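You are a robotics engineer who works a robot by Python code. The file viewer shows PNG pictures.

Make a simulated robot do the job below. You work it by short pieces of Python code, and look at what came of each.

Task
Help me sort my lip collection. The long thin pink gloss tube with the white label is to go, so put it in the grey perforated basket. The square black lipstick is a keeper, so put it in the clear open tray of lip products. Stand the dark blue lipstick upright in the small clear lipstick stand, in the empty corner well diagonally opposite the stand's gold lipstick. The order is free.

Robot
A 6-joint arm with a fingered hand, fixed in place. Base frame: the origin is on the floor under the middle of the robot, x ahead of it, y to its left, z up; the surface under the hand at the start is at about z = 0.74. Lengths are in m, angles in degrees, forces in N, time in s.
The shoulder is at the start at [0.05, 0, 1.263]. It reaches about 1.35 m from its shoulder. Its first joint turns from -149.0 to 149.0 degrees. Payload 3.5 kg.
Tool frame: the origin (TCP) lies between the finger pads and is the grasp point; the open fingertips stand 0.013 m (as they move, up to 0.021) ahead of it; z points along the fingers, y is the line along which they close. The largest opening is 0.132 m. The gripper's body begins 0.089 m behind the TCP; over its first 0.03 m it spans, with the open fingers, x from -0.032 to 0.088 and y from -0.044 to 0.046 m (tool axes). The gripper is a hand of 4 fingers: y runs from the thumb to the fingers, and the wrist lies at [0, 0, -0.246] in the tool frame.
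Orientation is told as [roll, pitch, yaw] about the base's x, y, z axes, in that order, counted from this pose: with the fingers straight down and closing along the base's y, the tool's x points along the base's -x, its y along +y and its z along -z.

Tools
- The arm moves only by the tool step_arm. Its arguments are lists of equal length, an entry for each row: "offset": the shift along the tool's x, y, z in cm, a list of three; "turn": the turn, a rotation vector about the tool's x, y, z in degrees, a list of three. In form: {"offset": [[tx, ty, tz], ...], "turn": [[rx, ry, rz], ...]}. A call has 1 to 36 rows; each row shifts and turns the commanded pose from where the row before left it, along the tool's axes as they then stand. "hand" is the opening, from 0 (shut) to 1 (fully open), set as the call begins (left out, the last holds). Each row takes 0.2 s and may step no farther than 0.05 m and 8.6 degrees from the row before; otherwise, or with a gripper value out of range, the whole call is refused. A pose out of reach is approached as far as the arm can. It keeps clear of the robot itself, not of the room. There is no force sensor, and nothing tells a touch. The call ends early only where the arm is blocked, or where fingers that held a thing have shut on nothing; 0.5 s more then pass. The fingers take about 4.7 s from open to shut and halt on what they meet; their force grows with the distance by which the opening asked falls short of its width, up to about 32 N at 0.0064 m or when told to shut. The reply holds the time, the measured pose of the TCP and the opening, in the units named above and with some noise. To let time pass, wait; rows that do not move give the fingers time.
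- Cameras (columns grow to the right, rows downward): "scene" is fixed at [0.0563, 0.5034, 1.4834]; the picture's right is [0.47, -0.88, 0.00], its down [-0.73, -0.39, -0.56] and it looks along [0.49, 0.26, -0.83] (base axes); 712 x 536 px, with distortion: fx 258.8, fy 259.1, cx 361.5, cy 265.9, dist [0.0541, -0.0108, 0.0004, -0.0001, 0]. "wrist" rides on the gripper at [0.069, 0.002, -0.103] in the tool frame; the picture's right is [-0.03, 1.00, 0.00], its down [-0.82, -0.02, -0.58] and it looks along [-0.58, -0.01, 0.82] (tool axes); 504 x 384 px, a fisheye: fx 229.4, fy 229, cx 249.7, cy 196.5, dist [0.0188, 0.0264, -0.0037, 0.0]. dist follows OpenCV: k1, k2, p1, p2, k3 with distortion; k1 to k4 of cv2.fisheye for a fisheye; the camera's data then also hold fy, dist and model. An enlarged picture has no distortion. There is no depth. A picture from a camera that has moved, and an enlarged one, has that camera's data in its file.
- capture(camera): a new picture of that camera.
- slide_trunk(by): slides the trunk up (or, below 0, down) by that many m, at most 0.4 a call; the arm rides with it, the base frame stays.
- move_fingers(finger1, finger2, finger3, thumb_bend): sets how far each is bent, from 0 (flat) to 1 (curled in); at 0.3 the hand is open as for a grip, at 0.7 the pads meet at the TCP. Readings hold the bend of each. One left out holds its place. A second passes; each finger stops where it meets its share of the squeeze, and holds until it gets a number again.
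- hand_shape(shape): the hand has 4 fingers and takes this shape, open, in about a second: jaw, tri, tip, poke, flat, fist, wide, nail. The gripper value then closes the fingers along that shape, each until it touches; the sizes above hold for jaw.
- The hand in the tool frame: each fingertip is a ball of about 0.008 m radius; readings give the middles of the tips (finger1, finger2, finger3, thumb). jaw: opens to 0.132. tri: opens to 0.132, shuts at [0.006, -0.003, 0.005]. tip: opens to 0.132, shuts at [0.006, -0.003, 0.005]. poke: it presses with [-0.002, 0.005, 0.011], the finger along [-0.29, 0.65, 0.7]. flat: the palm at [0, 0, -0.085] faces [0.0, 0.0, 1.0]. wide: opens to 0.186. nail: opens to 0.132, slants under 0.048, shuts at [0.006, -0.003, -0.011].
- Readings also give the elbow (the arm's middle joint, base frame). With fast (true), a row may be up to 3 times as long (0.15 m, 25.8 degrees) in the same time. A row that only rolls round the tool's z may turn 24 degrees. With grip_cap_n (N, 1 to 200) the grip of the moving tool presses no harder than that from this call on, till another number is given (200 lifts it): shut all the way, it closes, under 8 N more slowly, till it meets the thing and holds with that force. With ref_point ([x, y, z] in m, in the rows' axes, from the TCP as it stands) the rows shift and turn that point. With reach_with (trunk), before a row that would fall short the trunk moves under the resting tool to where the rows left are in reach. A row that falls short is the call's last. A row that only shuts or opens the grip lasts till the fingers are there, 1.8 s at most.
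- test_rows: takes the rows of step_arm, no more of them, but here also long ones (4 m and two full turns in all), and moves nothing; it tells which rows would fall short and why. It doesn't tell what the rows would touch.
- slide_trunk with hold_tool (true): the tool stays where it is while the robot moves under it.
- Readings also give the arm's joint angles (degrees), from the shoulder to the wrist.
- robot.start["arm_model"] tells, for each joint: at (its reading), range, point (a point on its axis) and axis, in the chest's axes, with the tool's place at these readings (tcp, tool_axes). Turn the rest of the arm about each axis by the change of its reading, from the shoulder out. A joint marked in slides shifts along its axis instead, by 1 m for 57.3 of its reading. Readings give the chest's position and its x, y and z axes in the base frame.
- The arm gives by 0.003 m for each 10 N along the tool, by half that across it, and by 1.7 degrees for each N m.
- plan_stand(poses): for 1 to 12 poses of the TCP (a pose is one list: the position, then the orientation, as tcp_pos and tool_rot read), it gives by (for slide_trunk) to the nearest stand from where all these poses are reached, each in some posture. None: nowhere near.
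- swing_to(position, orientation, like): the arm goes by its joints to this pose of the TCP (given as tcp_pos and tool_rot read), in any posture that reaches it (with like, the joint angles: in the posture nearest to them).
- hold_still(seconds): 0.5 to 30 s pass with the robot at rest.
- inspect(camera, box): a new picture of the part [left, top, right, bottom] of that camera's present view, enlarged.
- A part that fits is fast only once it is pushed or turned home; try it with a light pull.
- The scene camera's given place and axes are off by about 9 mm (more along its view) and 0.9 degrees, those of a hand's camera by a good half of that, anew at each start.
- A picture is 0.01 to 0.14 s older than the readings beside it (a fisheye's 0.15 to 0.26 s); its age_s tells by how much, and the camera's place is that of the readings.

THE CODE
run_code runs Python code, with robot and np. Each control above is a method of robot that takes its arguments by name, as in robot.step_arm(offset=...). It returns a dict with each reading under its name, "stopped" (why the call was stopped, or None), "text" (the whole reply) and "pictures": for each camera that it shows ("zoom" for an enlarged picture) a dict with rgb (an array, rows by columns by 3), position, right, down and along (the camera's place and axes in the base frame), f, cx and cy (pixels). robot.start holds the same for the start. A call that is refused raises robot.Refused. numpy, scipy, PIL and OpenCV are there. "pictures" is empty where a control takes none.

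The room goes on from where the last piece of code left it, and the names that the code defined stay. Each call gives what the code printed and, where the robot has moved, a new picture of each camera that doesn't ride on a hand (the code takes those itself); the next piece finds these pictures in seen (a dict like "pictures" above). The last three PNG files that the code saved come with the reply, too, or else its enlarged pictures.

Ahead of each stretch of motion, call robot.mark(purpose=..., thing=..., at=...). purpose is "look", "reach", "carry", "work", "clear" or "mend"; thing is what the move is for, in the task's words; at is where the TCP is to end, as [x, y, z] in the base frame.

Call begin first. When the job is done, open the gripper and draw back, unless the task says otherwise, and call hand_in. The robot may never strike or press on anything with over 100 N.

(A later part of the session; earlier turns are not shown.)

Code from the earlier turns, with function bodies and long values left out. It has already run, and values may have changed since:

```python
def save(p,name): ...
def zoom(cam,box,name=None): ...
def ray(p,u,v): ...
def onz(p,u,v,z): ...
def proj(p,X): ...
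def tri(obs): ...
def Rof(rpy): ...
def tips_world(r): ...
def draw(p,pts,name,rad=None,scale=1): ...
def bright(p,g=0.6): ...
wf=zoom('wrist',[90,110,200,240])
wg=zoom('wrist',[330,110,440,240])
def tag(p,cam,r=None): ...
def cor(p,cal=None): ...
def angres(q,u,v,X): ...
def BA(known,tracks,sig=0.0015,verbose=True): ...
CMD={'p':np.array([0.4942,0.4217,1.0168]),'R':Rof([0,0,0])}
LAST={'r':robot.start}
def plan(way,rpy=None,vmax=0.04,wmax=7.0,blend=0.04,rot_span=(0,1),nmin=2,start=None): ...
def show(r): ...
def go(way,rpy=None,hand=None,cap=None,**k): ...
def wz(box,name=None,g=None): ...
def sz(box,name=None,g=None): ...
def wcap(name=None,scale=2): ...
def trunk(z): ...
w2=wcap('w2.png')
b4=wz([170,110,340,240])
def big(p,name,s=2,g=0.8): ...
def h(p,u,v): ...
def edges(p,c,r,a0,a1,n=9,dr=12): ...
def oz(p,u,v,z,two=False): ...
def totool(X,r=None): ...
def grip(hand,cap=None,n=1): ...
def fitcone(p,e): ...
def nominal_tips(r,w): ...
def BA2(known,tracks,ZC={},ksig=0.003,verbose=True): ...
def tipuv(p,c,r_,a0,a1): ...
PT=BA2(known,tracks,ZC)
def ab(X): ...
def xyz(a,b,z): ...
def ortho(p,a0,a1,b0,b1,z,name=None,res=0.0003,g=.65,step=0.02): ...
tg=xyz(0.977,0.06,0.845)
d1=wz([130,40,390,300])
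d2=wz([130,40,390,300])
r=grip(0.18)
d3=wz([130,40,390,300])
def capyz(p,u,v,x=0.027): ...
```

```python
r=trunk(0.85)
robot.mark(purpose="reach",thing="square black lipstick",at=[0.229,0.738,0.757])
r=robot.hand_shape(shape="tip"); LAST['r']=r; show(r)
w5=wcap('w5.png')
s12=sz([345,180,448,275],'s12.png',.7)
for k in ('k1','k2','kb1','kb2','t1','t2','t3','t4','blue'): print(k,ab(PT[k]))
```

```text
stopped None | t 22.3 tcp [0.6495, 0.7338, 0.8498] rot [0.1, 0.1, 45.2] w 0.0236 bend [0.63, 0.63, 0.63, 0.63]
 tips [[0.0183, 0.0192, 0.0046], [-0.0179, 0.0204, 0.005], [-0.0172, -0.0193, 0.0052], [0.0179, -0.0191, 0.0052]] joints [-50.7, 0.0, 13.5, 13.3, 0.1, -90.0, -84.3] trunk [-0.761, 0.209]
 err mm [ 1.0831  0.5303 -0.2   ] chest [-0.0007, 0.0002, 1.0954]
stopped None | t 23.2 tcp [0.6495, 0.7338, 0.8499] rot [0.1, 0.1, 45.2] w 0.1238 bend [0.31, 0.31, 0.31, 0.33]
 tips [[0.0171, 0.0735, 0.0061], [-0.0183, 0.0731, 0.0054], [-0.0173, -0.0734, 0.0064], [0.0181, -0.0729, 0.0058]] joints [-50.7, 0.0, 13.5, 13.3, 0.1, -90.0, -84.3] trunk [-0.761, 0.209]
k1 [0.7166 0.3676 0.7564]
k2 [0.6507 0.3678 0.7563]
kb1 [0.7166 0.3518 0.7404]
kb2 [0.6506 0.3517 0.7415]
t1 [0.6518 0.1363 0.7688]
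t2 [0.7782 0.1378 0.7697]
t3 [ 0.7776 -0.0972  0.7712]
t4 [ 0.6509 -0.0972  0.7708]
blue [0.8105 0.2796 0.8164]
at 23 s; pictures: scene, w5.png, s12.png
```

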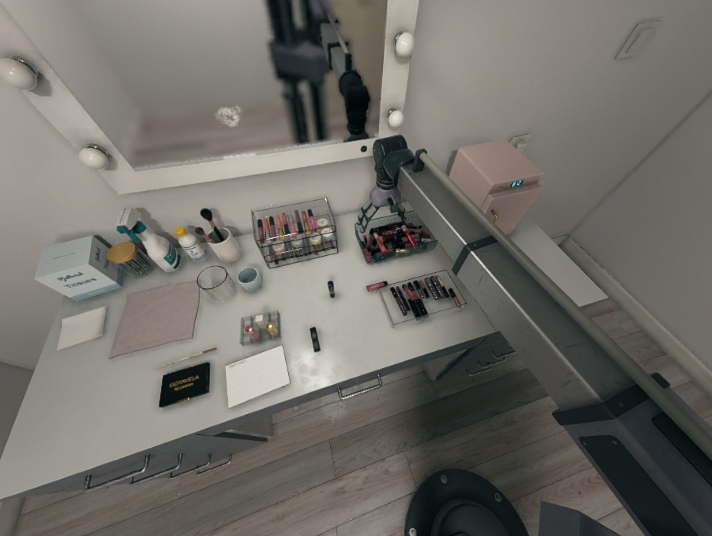

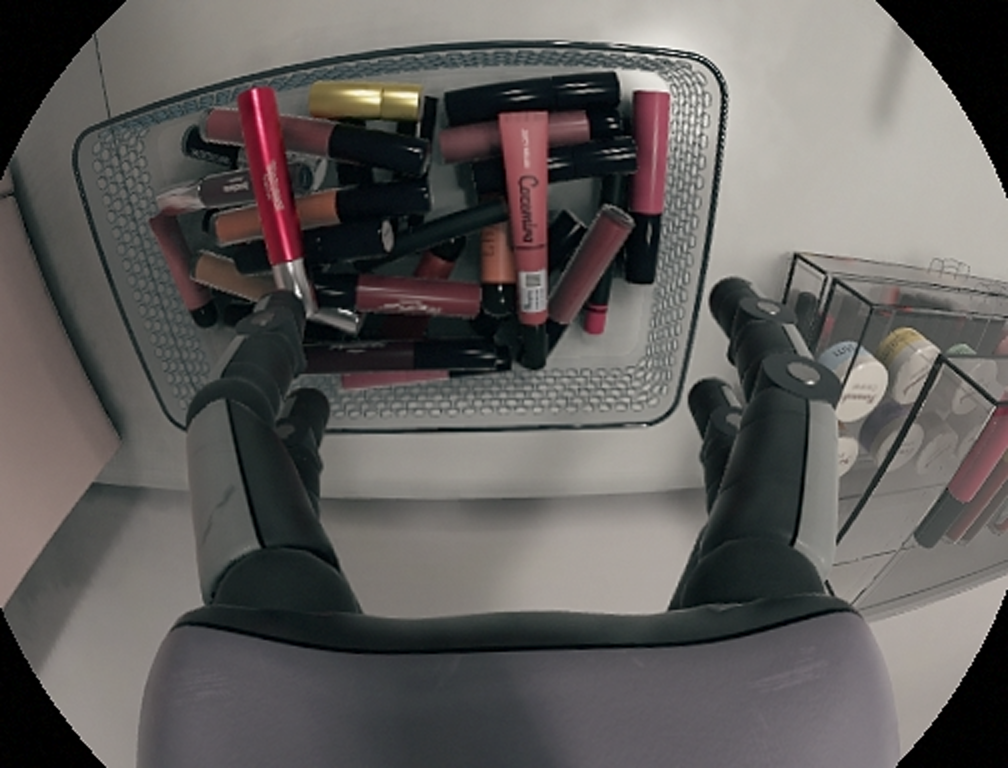

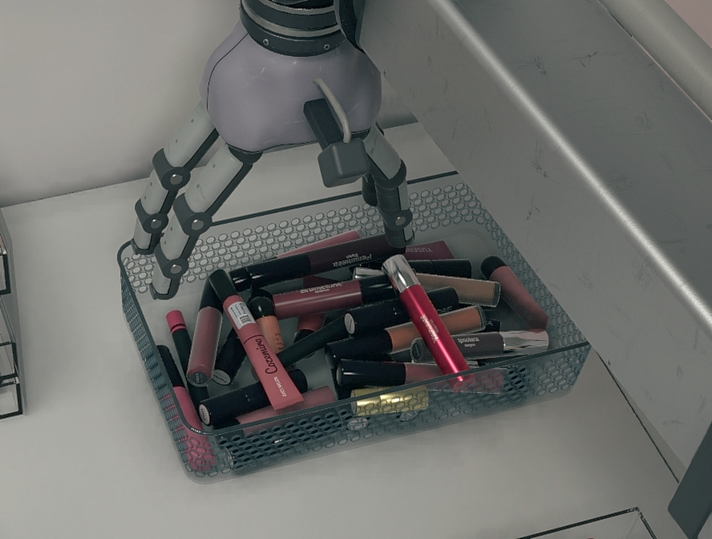

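```python
S0=tag(robot.start['pictures']['scene'],'scene')
print('rack',ab(oz(S0,338,253,.74)),ab(oz(S0,269,268,.74)))
r=robot.hand_shape(shape="jaw"); LAST['r']=r
tg=xyz(0.6836,0.3777,CMD['p'][2])
robot.mark(purpose="reach",thing="square black lipstick",at=[float(tg[0]),float(tg[1]),0.7555])
r=go([xyz(0.80,0.14,CMD['p'][2]),tg],[0,0,-45],hand=0.63,blend=0.12,vmax=0.045,wmax=8)
print(ab(r['tcp_pos']))
w6=wcap('w6.png')
e1=wz([180,70,330,220]); big(e1,'e1.png',g=.7)
_=ortho(e1,0.62,0.75,0.30,0.42,0.7564,'oe.png',res=0.00015,step=0.01)
```

```text
rack [0.9713 0.2205 0.74  ] [0.9763 0.4605 0.74  ]
stopped None | t 27.6 tcp [0.218, 0.7509, 0.8483] rot [0.2, -0.2, -45.0] w 0.083 bend [0.45, 0.45, 0.45, 0.46]
 tips [[0.018, 0.0483, 0.0067], [-0.0186, 0.0496, 0.0049], [-0.018, -0.0475, 0.0058], [0.0175, -0.0489, 0.0053]] joints [-77.5, 0.0, 8.3, 8.2, -0.4, -90.0, 32.5] trunk [-0.761, 0.209]
 rows 15 err mm [ 1.696   0.4476 -1.7   ]
[0.6851 0.3768 0.8483]
at 28 s; pictures: scene, w6.png, e1.png, oe.png
```

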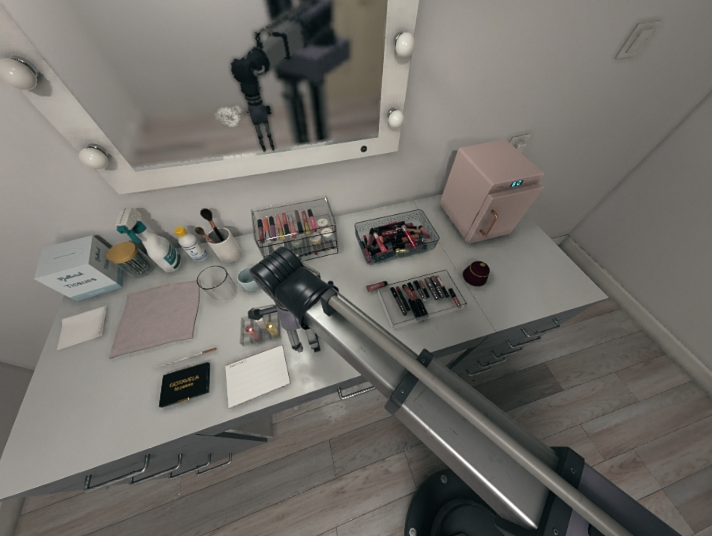

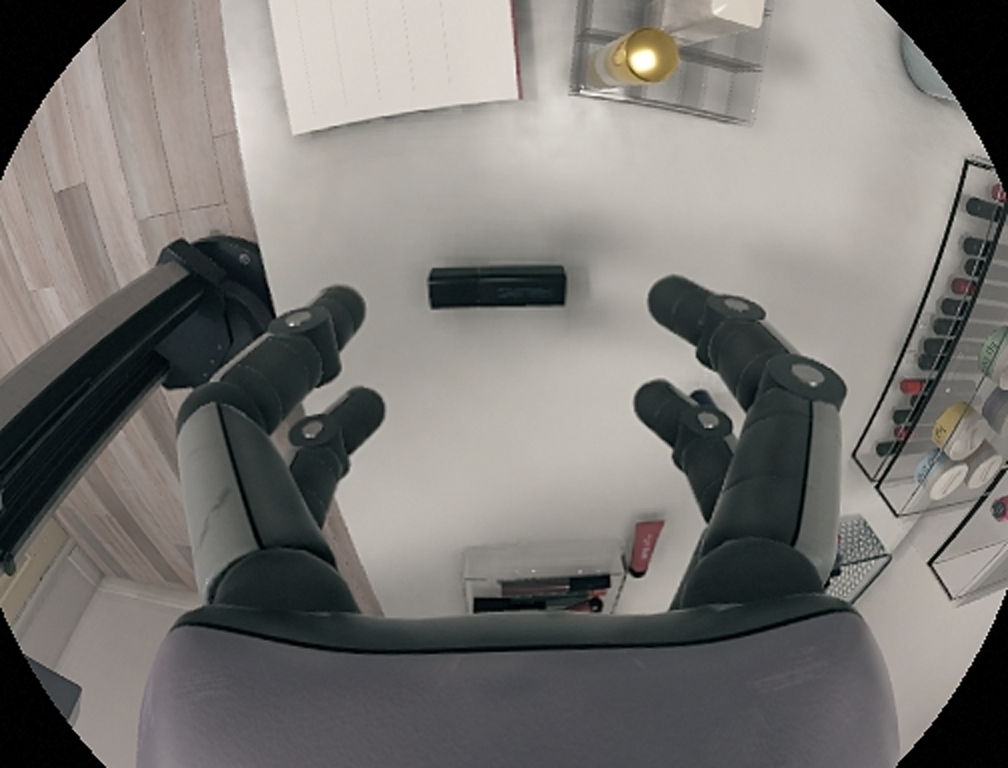

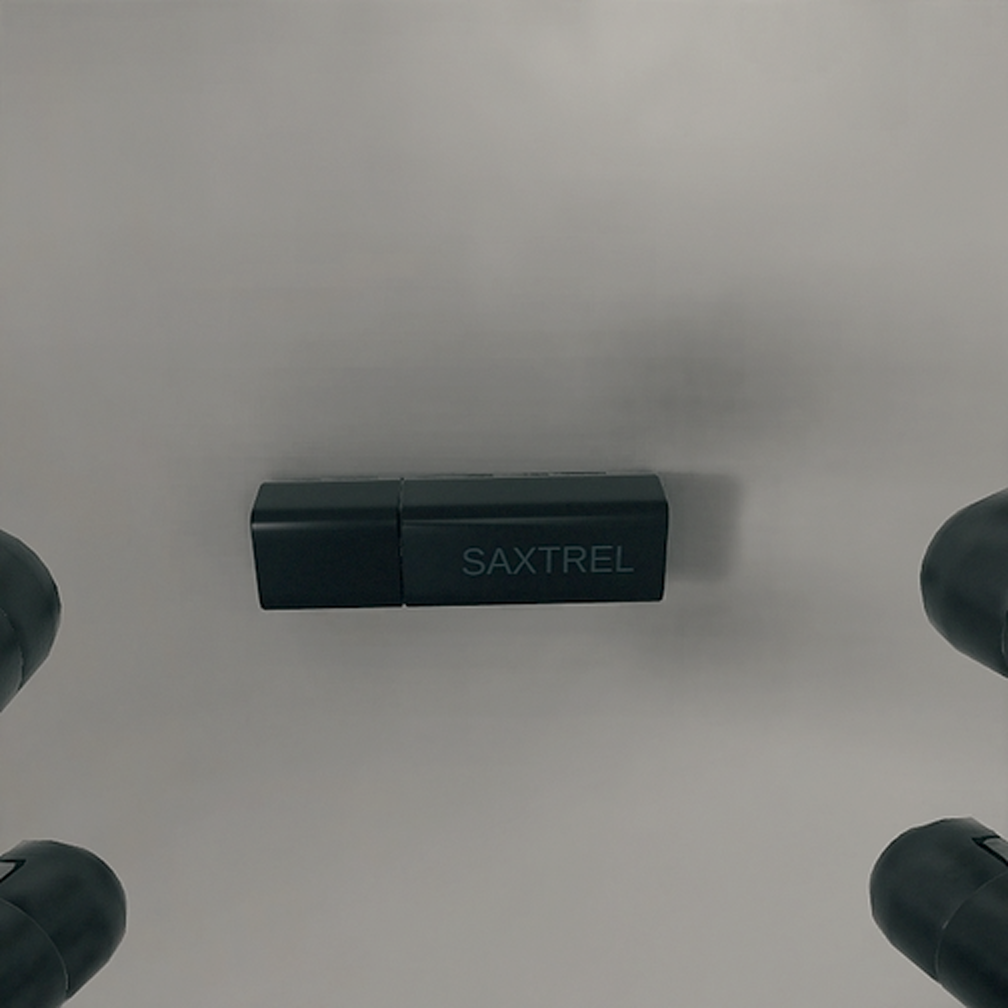

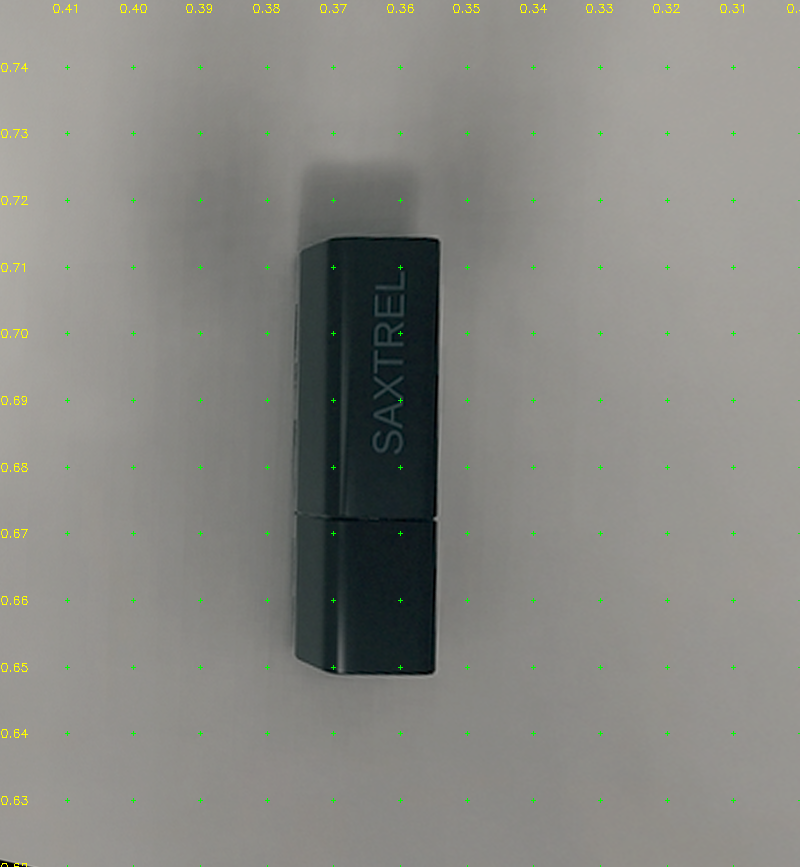

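```python
e2=wz([240,0,400,75])
r=trunk(0.7562)
print(ab(r['tcp_pos']))
e3=wz([150,120,360,260]); big(e3,'e3.png',g=.7)
_=ortho(e3,0.62,0.75,0.30,0.42,0.7564,'oe.png',res=0.00015,step=0.01)
big(e2,'e2.png')
```

```text
stopped None | t 29.0 tcp [0.2182, 0.7505, 0.7554] rot [0.1, -0.2, -44.9] w 0.083 bend [0.45, 0.45, 0.45, 0.46]
 tips [[0.018, 0.0483, 0.0067], [-0.0186, 0.0496, 0.0049], [-0.018, -0.0475, 0.0058], [0.0175, -0.0489, 0.0053]] joints [-77.4, 0.0, 8.3, 8.2, -0.3, -90.0, 32.2] trunk [-0.667, 0.303]
 err mm [ 1.896   0.0476 -0.8   ] chest [-0.0007, -0.0003, 1.0006]
[0.685  0.3764 0.7554]
at 29 s; pictures: scene, e3.png, oe.png, e2.png
```

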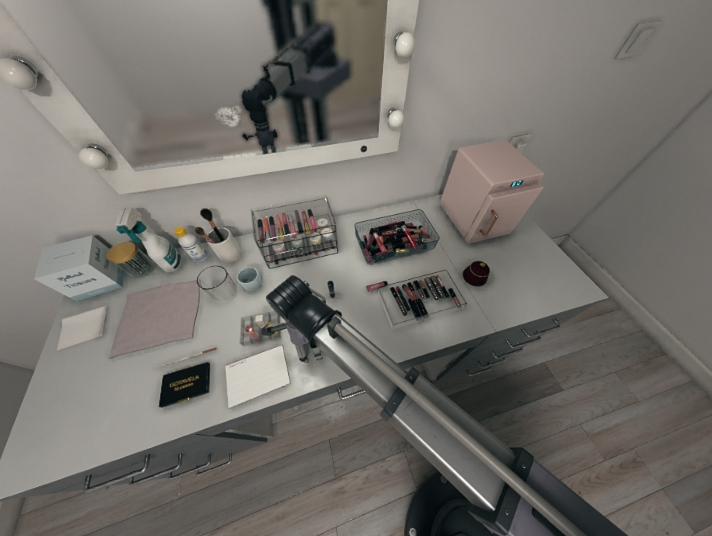

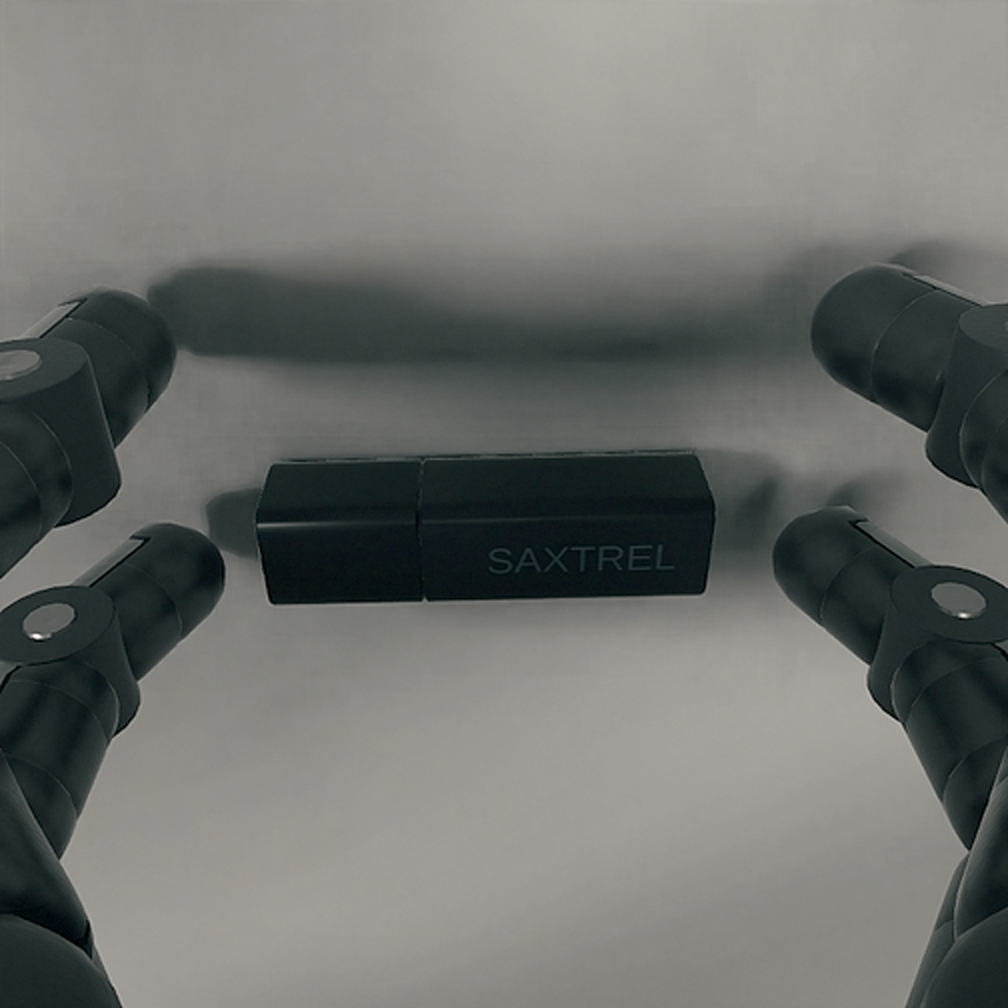

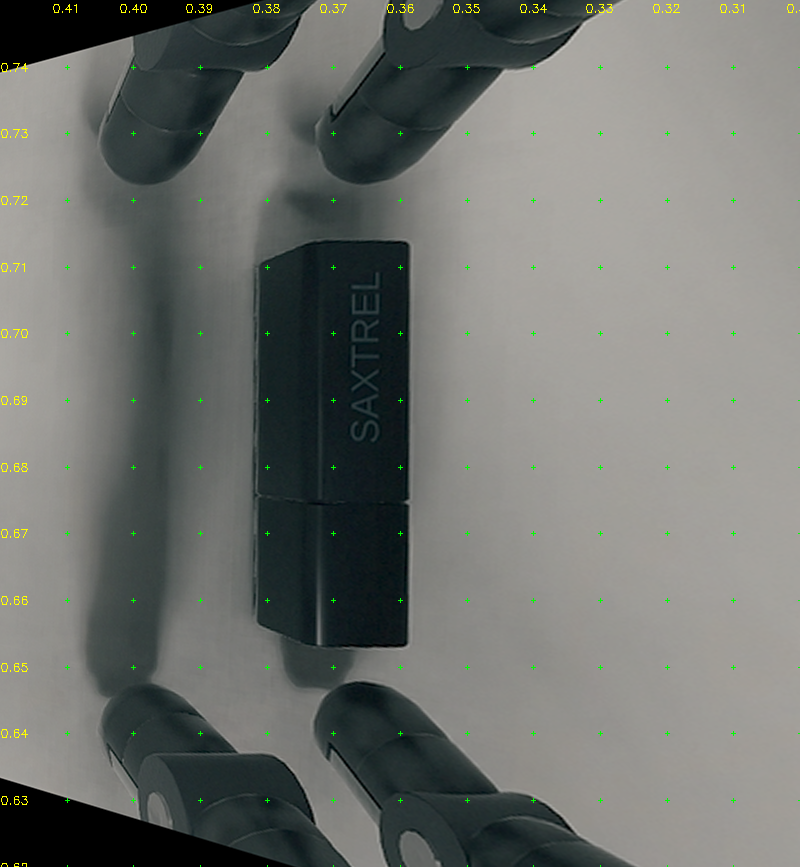

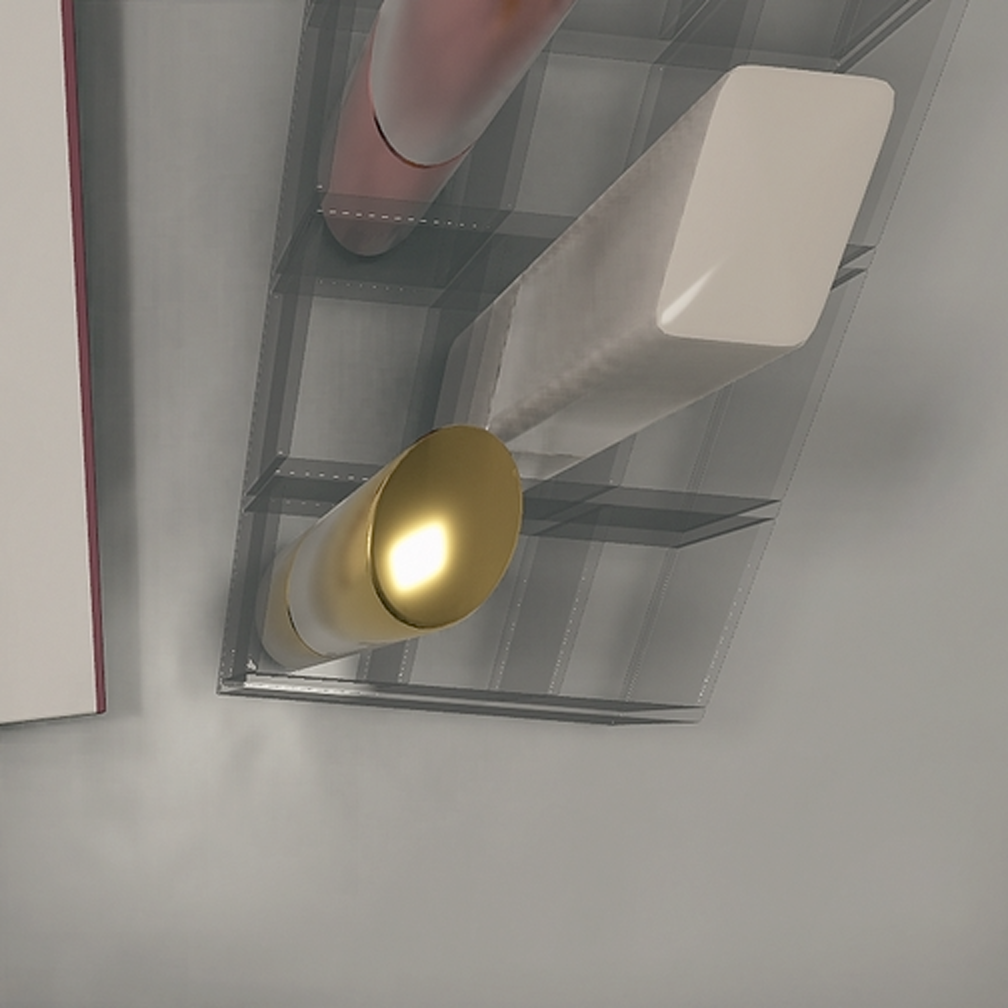

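```python
def still(s=0.5):
    r=robot.hold_still(seconds=s); LAST['r']=r; show(r); print(' ab',ab(r['tcp_pos'])); return r
print(e3['age_s'])
r=still()
e4=wz([150,120,360,260]); big(e4,'e4.png',g=.7)
_=ortho(e4,0.62,0.75,0.30,0.42,0.7564,'oe.png',res=0.00015,step=0.01)
```

```text
0.164
stopped None | t 29.5 tcp [0.2194, 0.7495, 0.7563] rot [0.1, -0.2, -44.9] w 0.083 bend [0.45, 0.45, 0.45, 0.46]
 tips [[0.018, 0.0483, 0.0067], [-0.0186, 0.0496, 0.0049], [-0.018, -0.0475, 0.0058], [0.0175, -0.0489, 0.0053]] joints [-77.4, 0.0, 8.3, 8.2, -0.3, -90.0, 32.2] trunk [-0.667, 0.303]
 ab [0.6851 0.3748 0.7563]
at 29 s; pictures: scene, e4.png, oe.png
```

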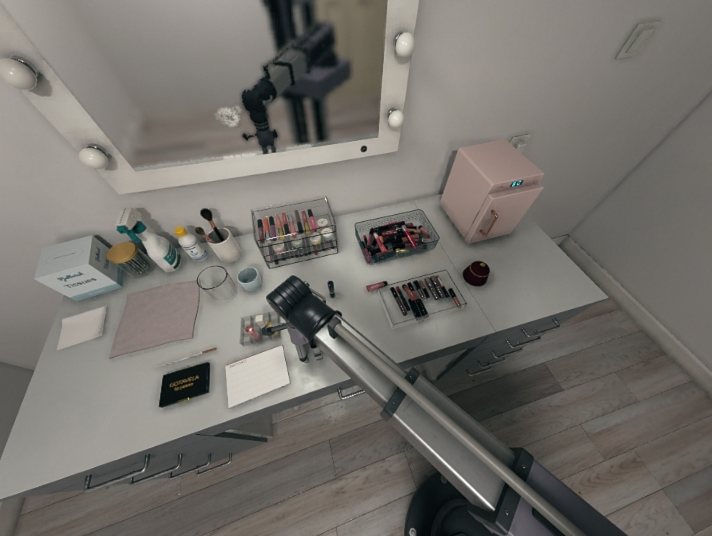

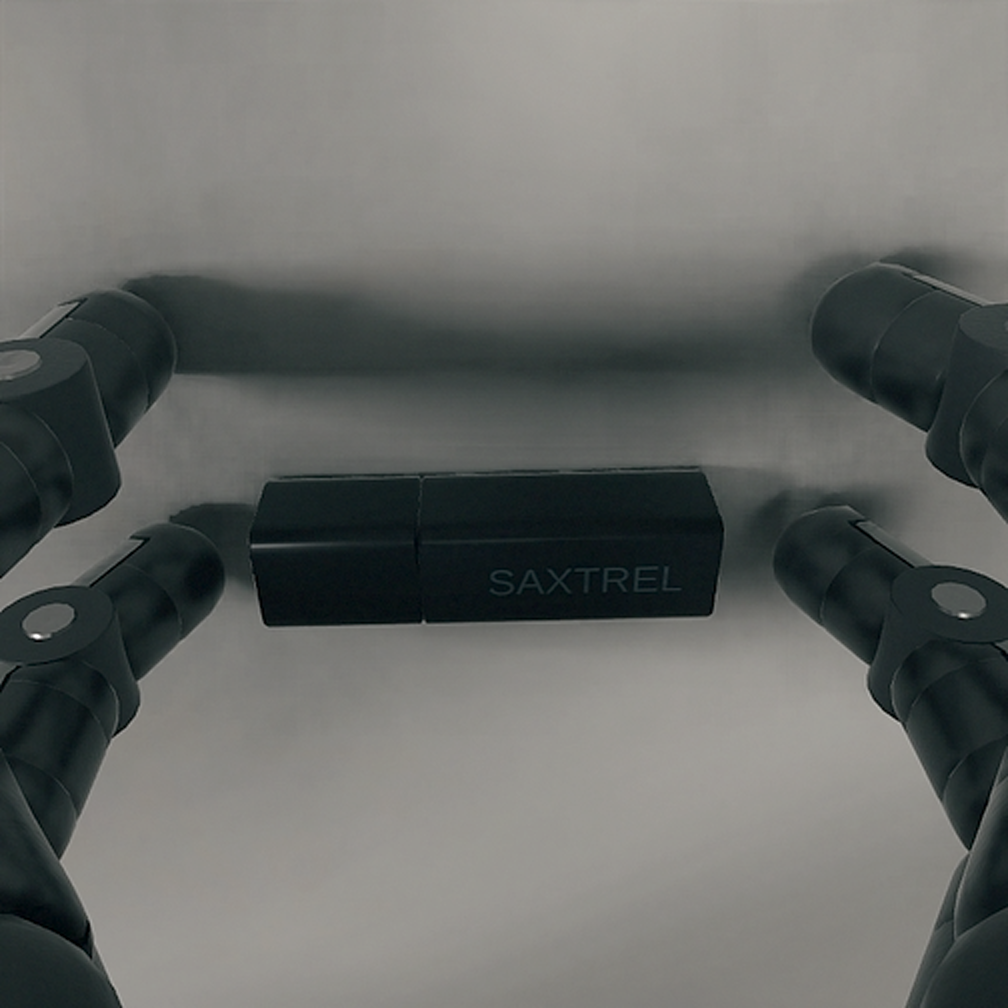

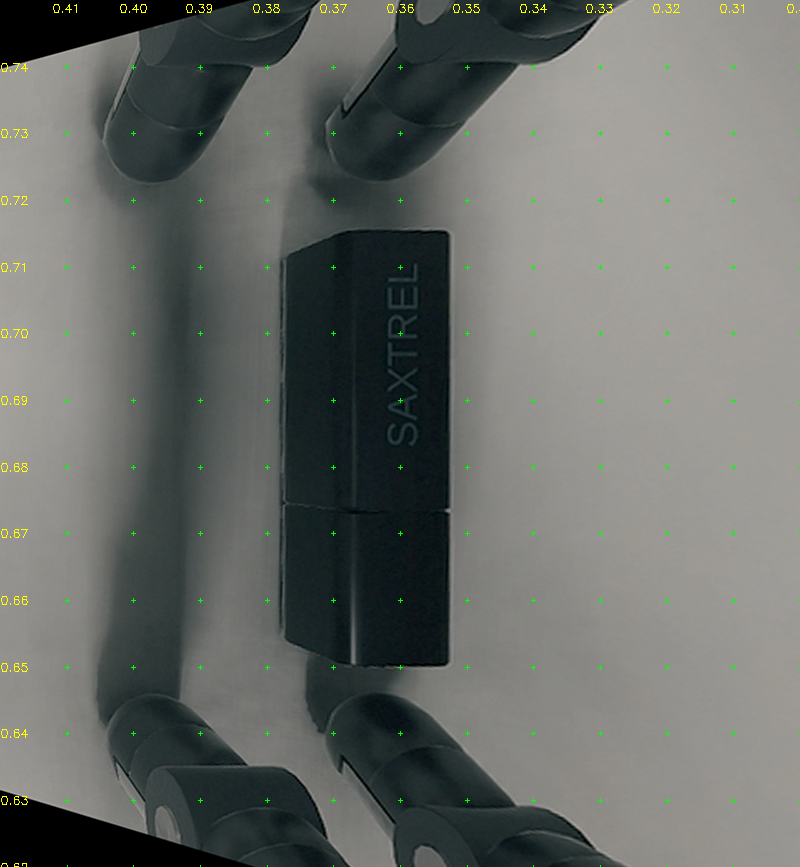

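```python
r=grip(0.44,cap=10)
r=still()
e5=wz([150,120,360,260]); big(e5,'e5.png',g=.7)
_=ortho(e5,0.61,0.76,0.30,0.42,0.7564,'oe.png',res=0.00015,step=0.01)
```

```text
stopped None | t 30.8 tcp [0.2194, 0.7495, 0.7563] rot [0.2, -0.2, -44.9] w 0.0598 bend [0.53, 0.51, 0.51, 0.52]
 tips [[0.0181, 0.0359, 0.0044], [-0.0181, 0.0402, 0.0049], [-0.0184, -0.04, 0.0053], [0.0176, -0.0373, 0.0052]] joints [-77.4, 0.0, 8.3, 8.2, -0.3, -90.0, 32.2] trunk [-0.667, 0.303]
stopped None | t 31.3 tcp [0.2194, 0.7495, 0.7563] rot [0.2, -0.2, -44.9] w 0.0599 bend [0.53, 0.51, 0.51, 0.52]
 tips [[0.0185, 0.0375, 0.0048], [-0.0181, 0.0402, 0.0049], [-0.0176, -0.0383, 0.005], [0.0176, -0.0373, 0.0052]] joints [-77.4, 0.0, 8.3, 8.2, -0.3, -90.0, 32.2] trunk [-0.667, 0.303]
 ab [0.6851 0.3748 0.7563]
at 31 s; pictures: scene, e5.png, oe.png
```

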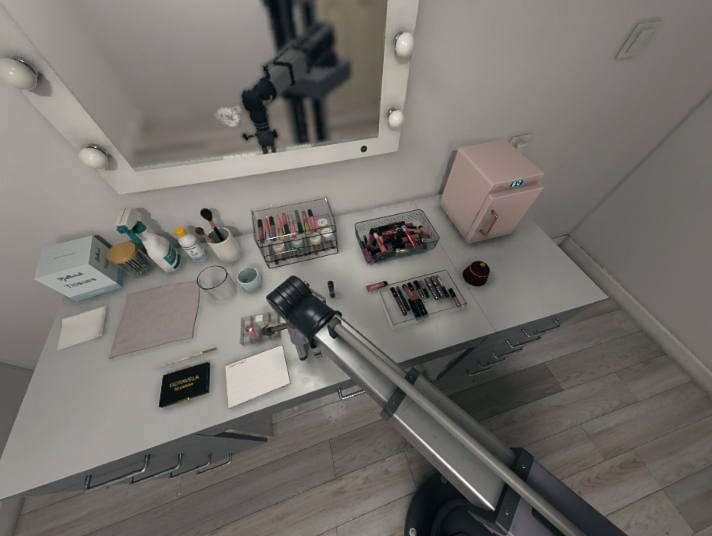

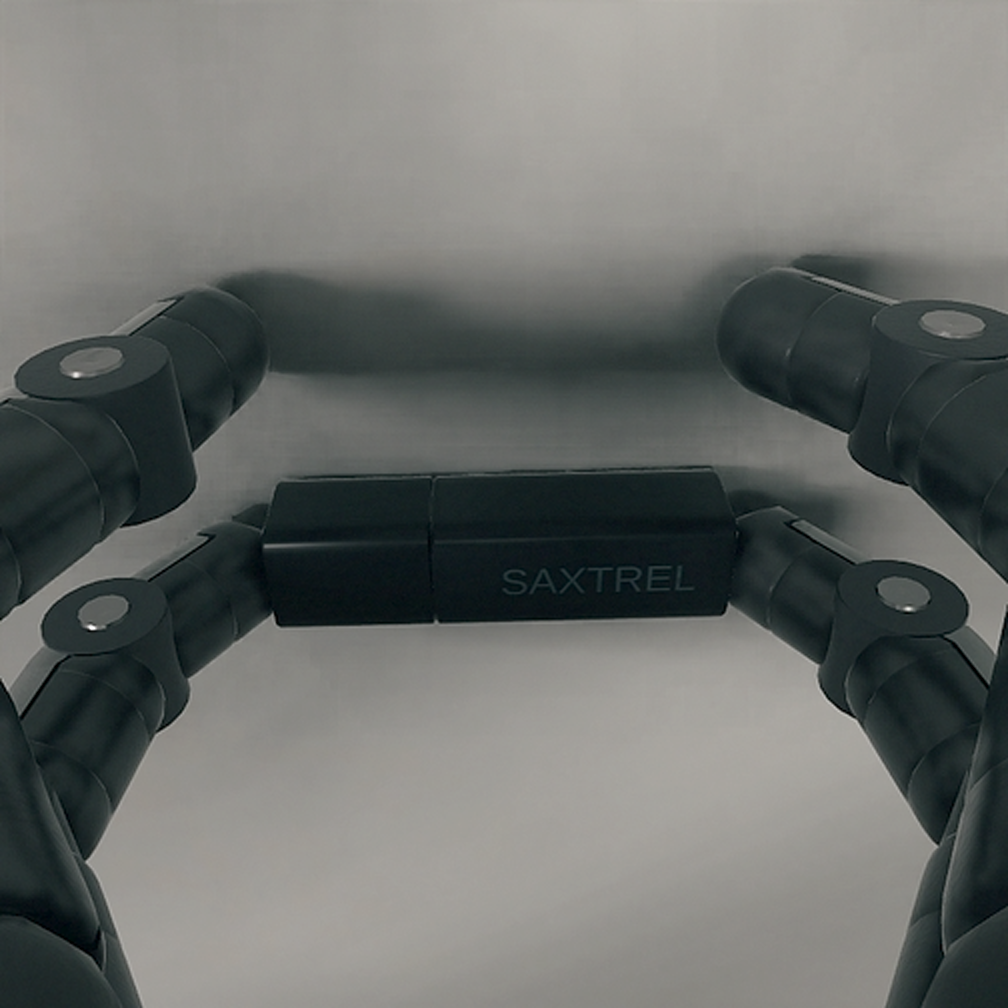

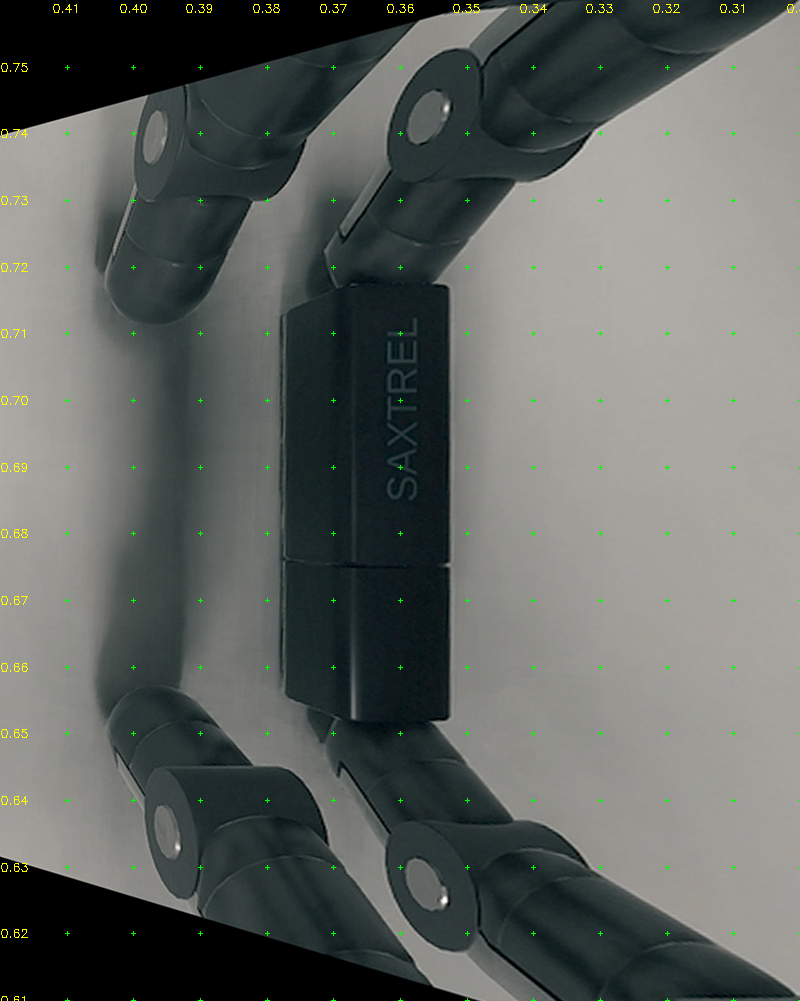

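```python
tg=xyz(0.7140,0.1365,0.80)
robot.mark(purpose="carry",thing="square black lipstick",at=[float(tg[0]),float(tg[1]),0.762])
r=trunk(0.80)
e6=wz([150,120,360,260]); big(e6,'e6.png',g=.7)
```

```text
stopped None | t 32.4 tcp [0.2185, 0.7507, 0.7986] rot [0.2, -0.2, -44.9] w 0.0595 bend [0.53, 0.51, 0.51, 0.52]
 tips [[0.0185, 0.0375, 0.0048], [-0.0186, 0.0387, 0.0056], [-0.0183, -0.0397, 0.0045], [0.0176, -0.0373, 0.0052]] joints [-77.4, 0.0, 8.3, 8.2, -0.3, -90.0, 32.3] trunk [-0.711, 0.259]
 err mm [ 2.196   0.2476 -1.4   ] chest [0.0, 0.0007, 1.0452]
at 32 s; pictures: scene, e6.png
```

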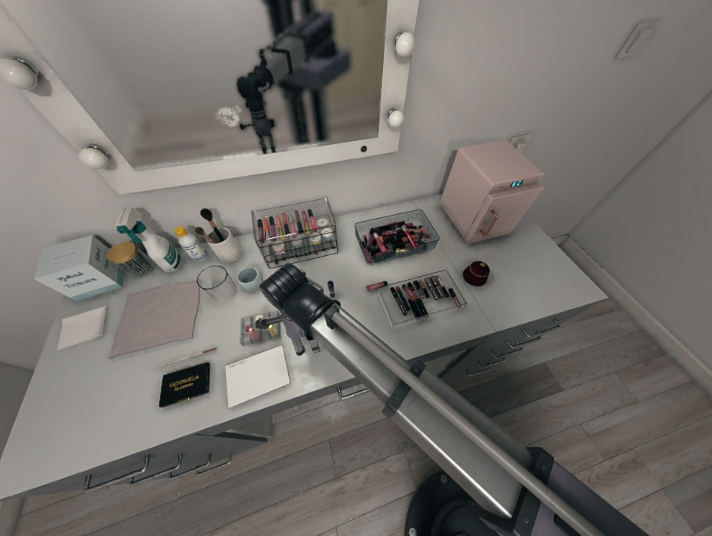

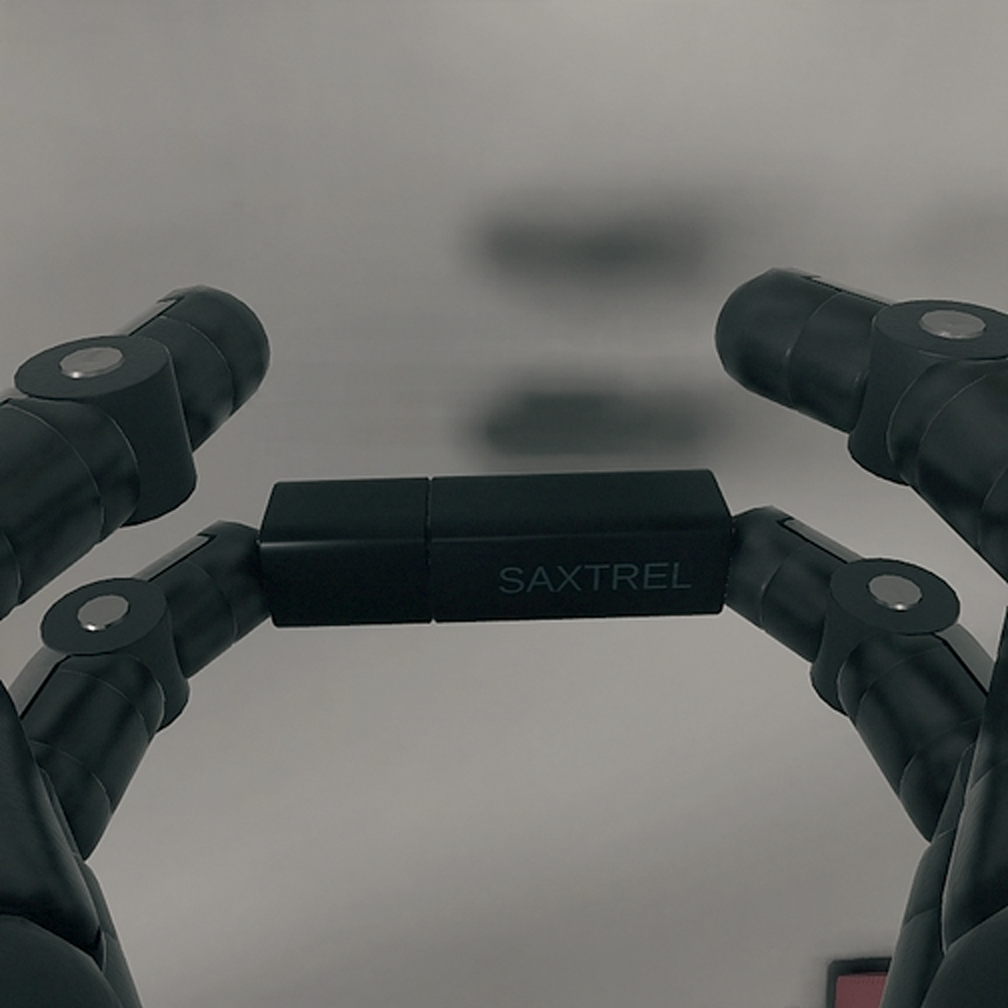

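```python
CMD['p'][:2]=CMD['p'][:2]+np.array([0.001,0.0])
r=go([tg],vmax=0.033)
r=still()
f1=wz([120,80,390,290]); big(f1,'f1.png',g=.7)
_=ortho(f1,0.63,0.80,0.06,0.18,0.770,'of.png',res=0.00017,step=0.01)
s13=sz([360,255,440,335],'s13.png',.7)
```

```text
stopped None | t 34.9 tcp [0.407, 0.6037, 0.7987] rot [0.1, 0.1, -44.9] w 0.0592 bend [0.53, 0.51, 0.52, 0.52]
 tips [[0.0185, 0.0375, 0.0048], [-0.0186, 0.0387, 0.0056], [-0.0181, -0.0391, 0.0054], [0.0176, -0.0373, 0.0052]] joints [-59.3, 0.0, 6.4, 6.3, 0.0, -89.9, 14.1] trunk [-0.711, 0.259]
 rows 10 err mm [-1.3542  2.3057 -1.3   ]
stopped None | t 35.5 tcp [0.4069, 0.6038, 0.7987] rot [0.1, 0.0, -44.9] w 0.0593 bend [0.53, 0.51, 0.51, 0.52]
 tips [[0.0185, 0.0375, 0.0048], [-0.0186, 0.0387, 0.0056], [-0.0176, -0.0385, 0.0058], [0.0176, -0.0373, 0.0052]] joints [-59.4, 0.0, 6.4, 6.3, -0.1, -89.9, 14.2] trunk [-0.711, 0.259]
 ab [0.7147 0.1392 0.7987]
at 35 s; pictures: scene, f1.png, of.png, s13.png
```

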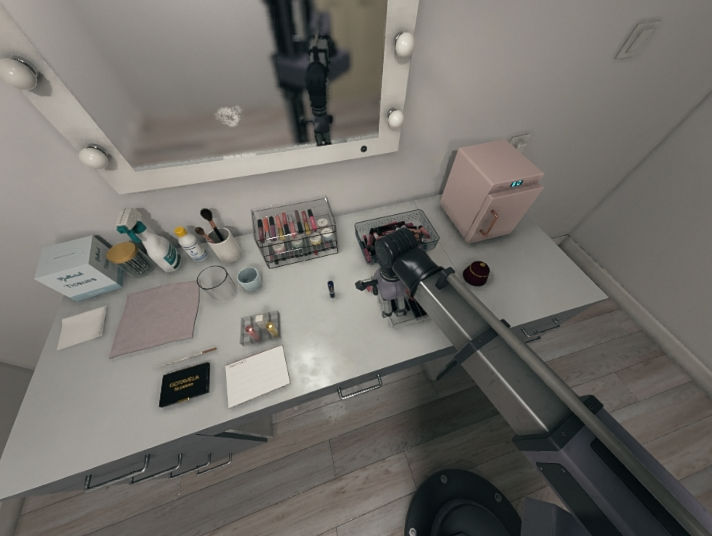

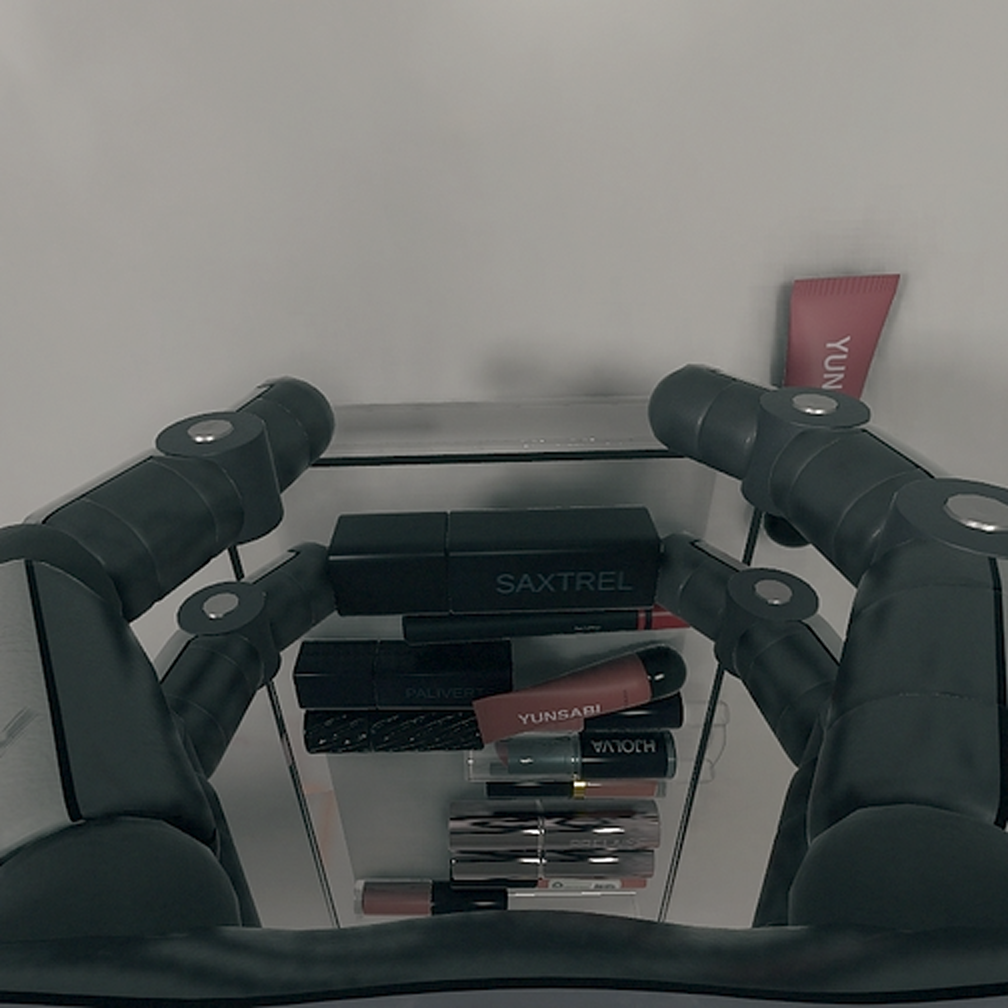

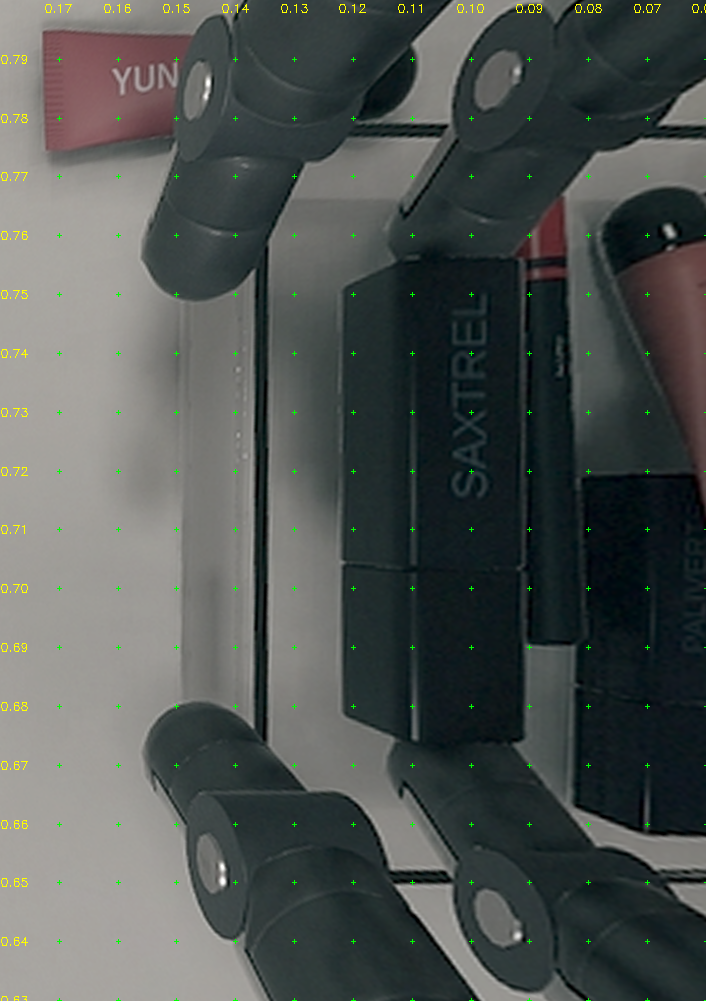

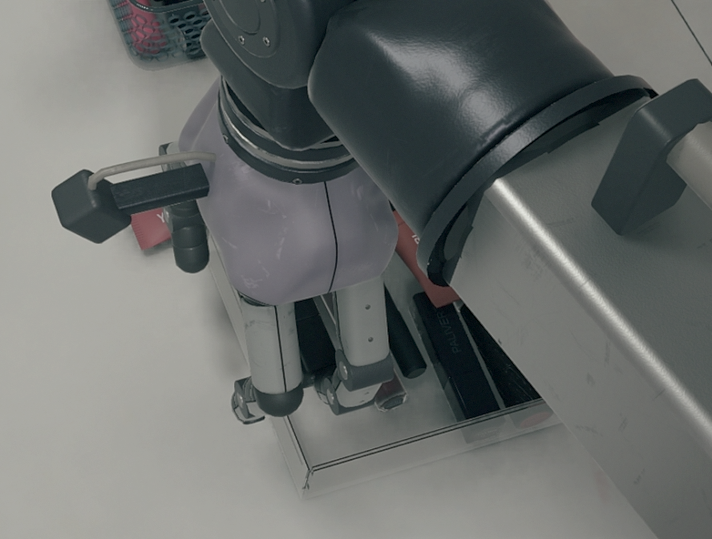

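```python
r=trunk(0.7612)
r=still()
f2=wz([120,80,390,290]); big(f2,'f2.png',g=.7)
_=ortho(f2,0.63,0.80,0.06,0.18,0.770,'of.png',res=0.00017,step=0.01)
s14=sz([360,255,440,335],'s14.png',.7)
```

```text
stopped None | t 36.6 tcp [0.4072, 0.6044, 0.7605] rot [0.1, 0.1, -44.9] w 0.0588 bend [0.53, 0.52, 0.51, 0.52]
 tips [[0.0185, 0.0375, 0.0048], [-0.0183, 0.0382, 0.0047], [-0.0182, -0.0391, 0.0046], [0.0176, -0.0373, 0.0052]] joints [-59.3, 0.0, 6.4, 6.3, -0.1, -89.9, 14.2] trunk [-0.672, 0.298]
 err mm [-1.1542  3.0057 -0.7   ] chest [0.0, -0.0, 1.0069]
stopped None | t 37.1 tcp [0.4072, 0.6044, 0.7605] rot [0.1, 0.1, -44.9] w 0.0588 bend [0.53, 0.52, 0.51, 0.52]
 tips [[0.0185, 0.0375, 0.0048], [-0.0183, 0.0382, 0.0047], [-0.0182, -0.0391, 0.0046], [0.0176, -0.0373, 0.0052]] joints [-59.3, 0.0, 6.4, 6.3, -0.1, -89.9, 14.2] trunk [-0.672, 0.298]
 ab [0.7153 0.1394 0.7605]
at 37 s; pictures: scene, f2.png, of.png, s14.png
```

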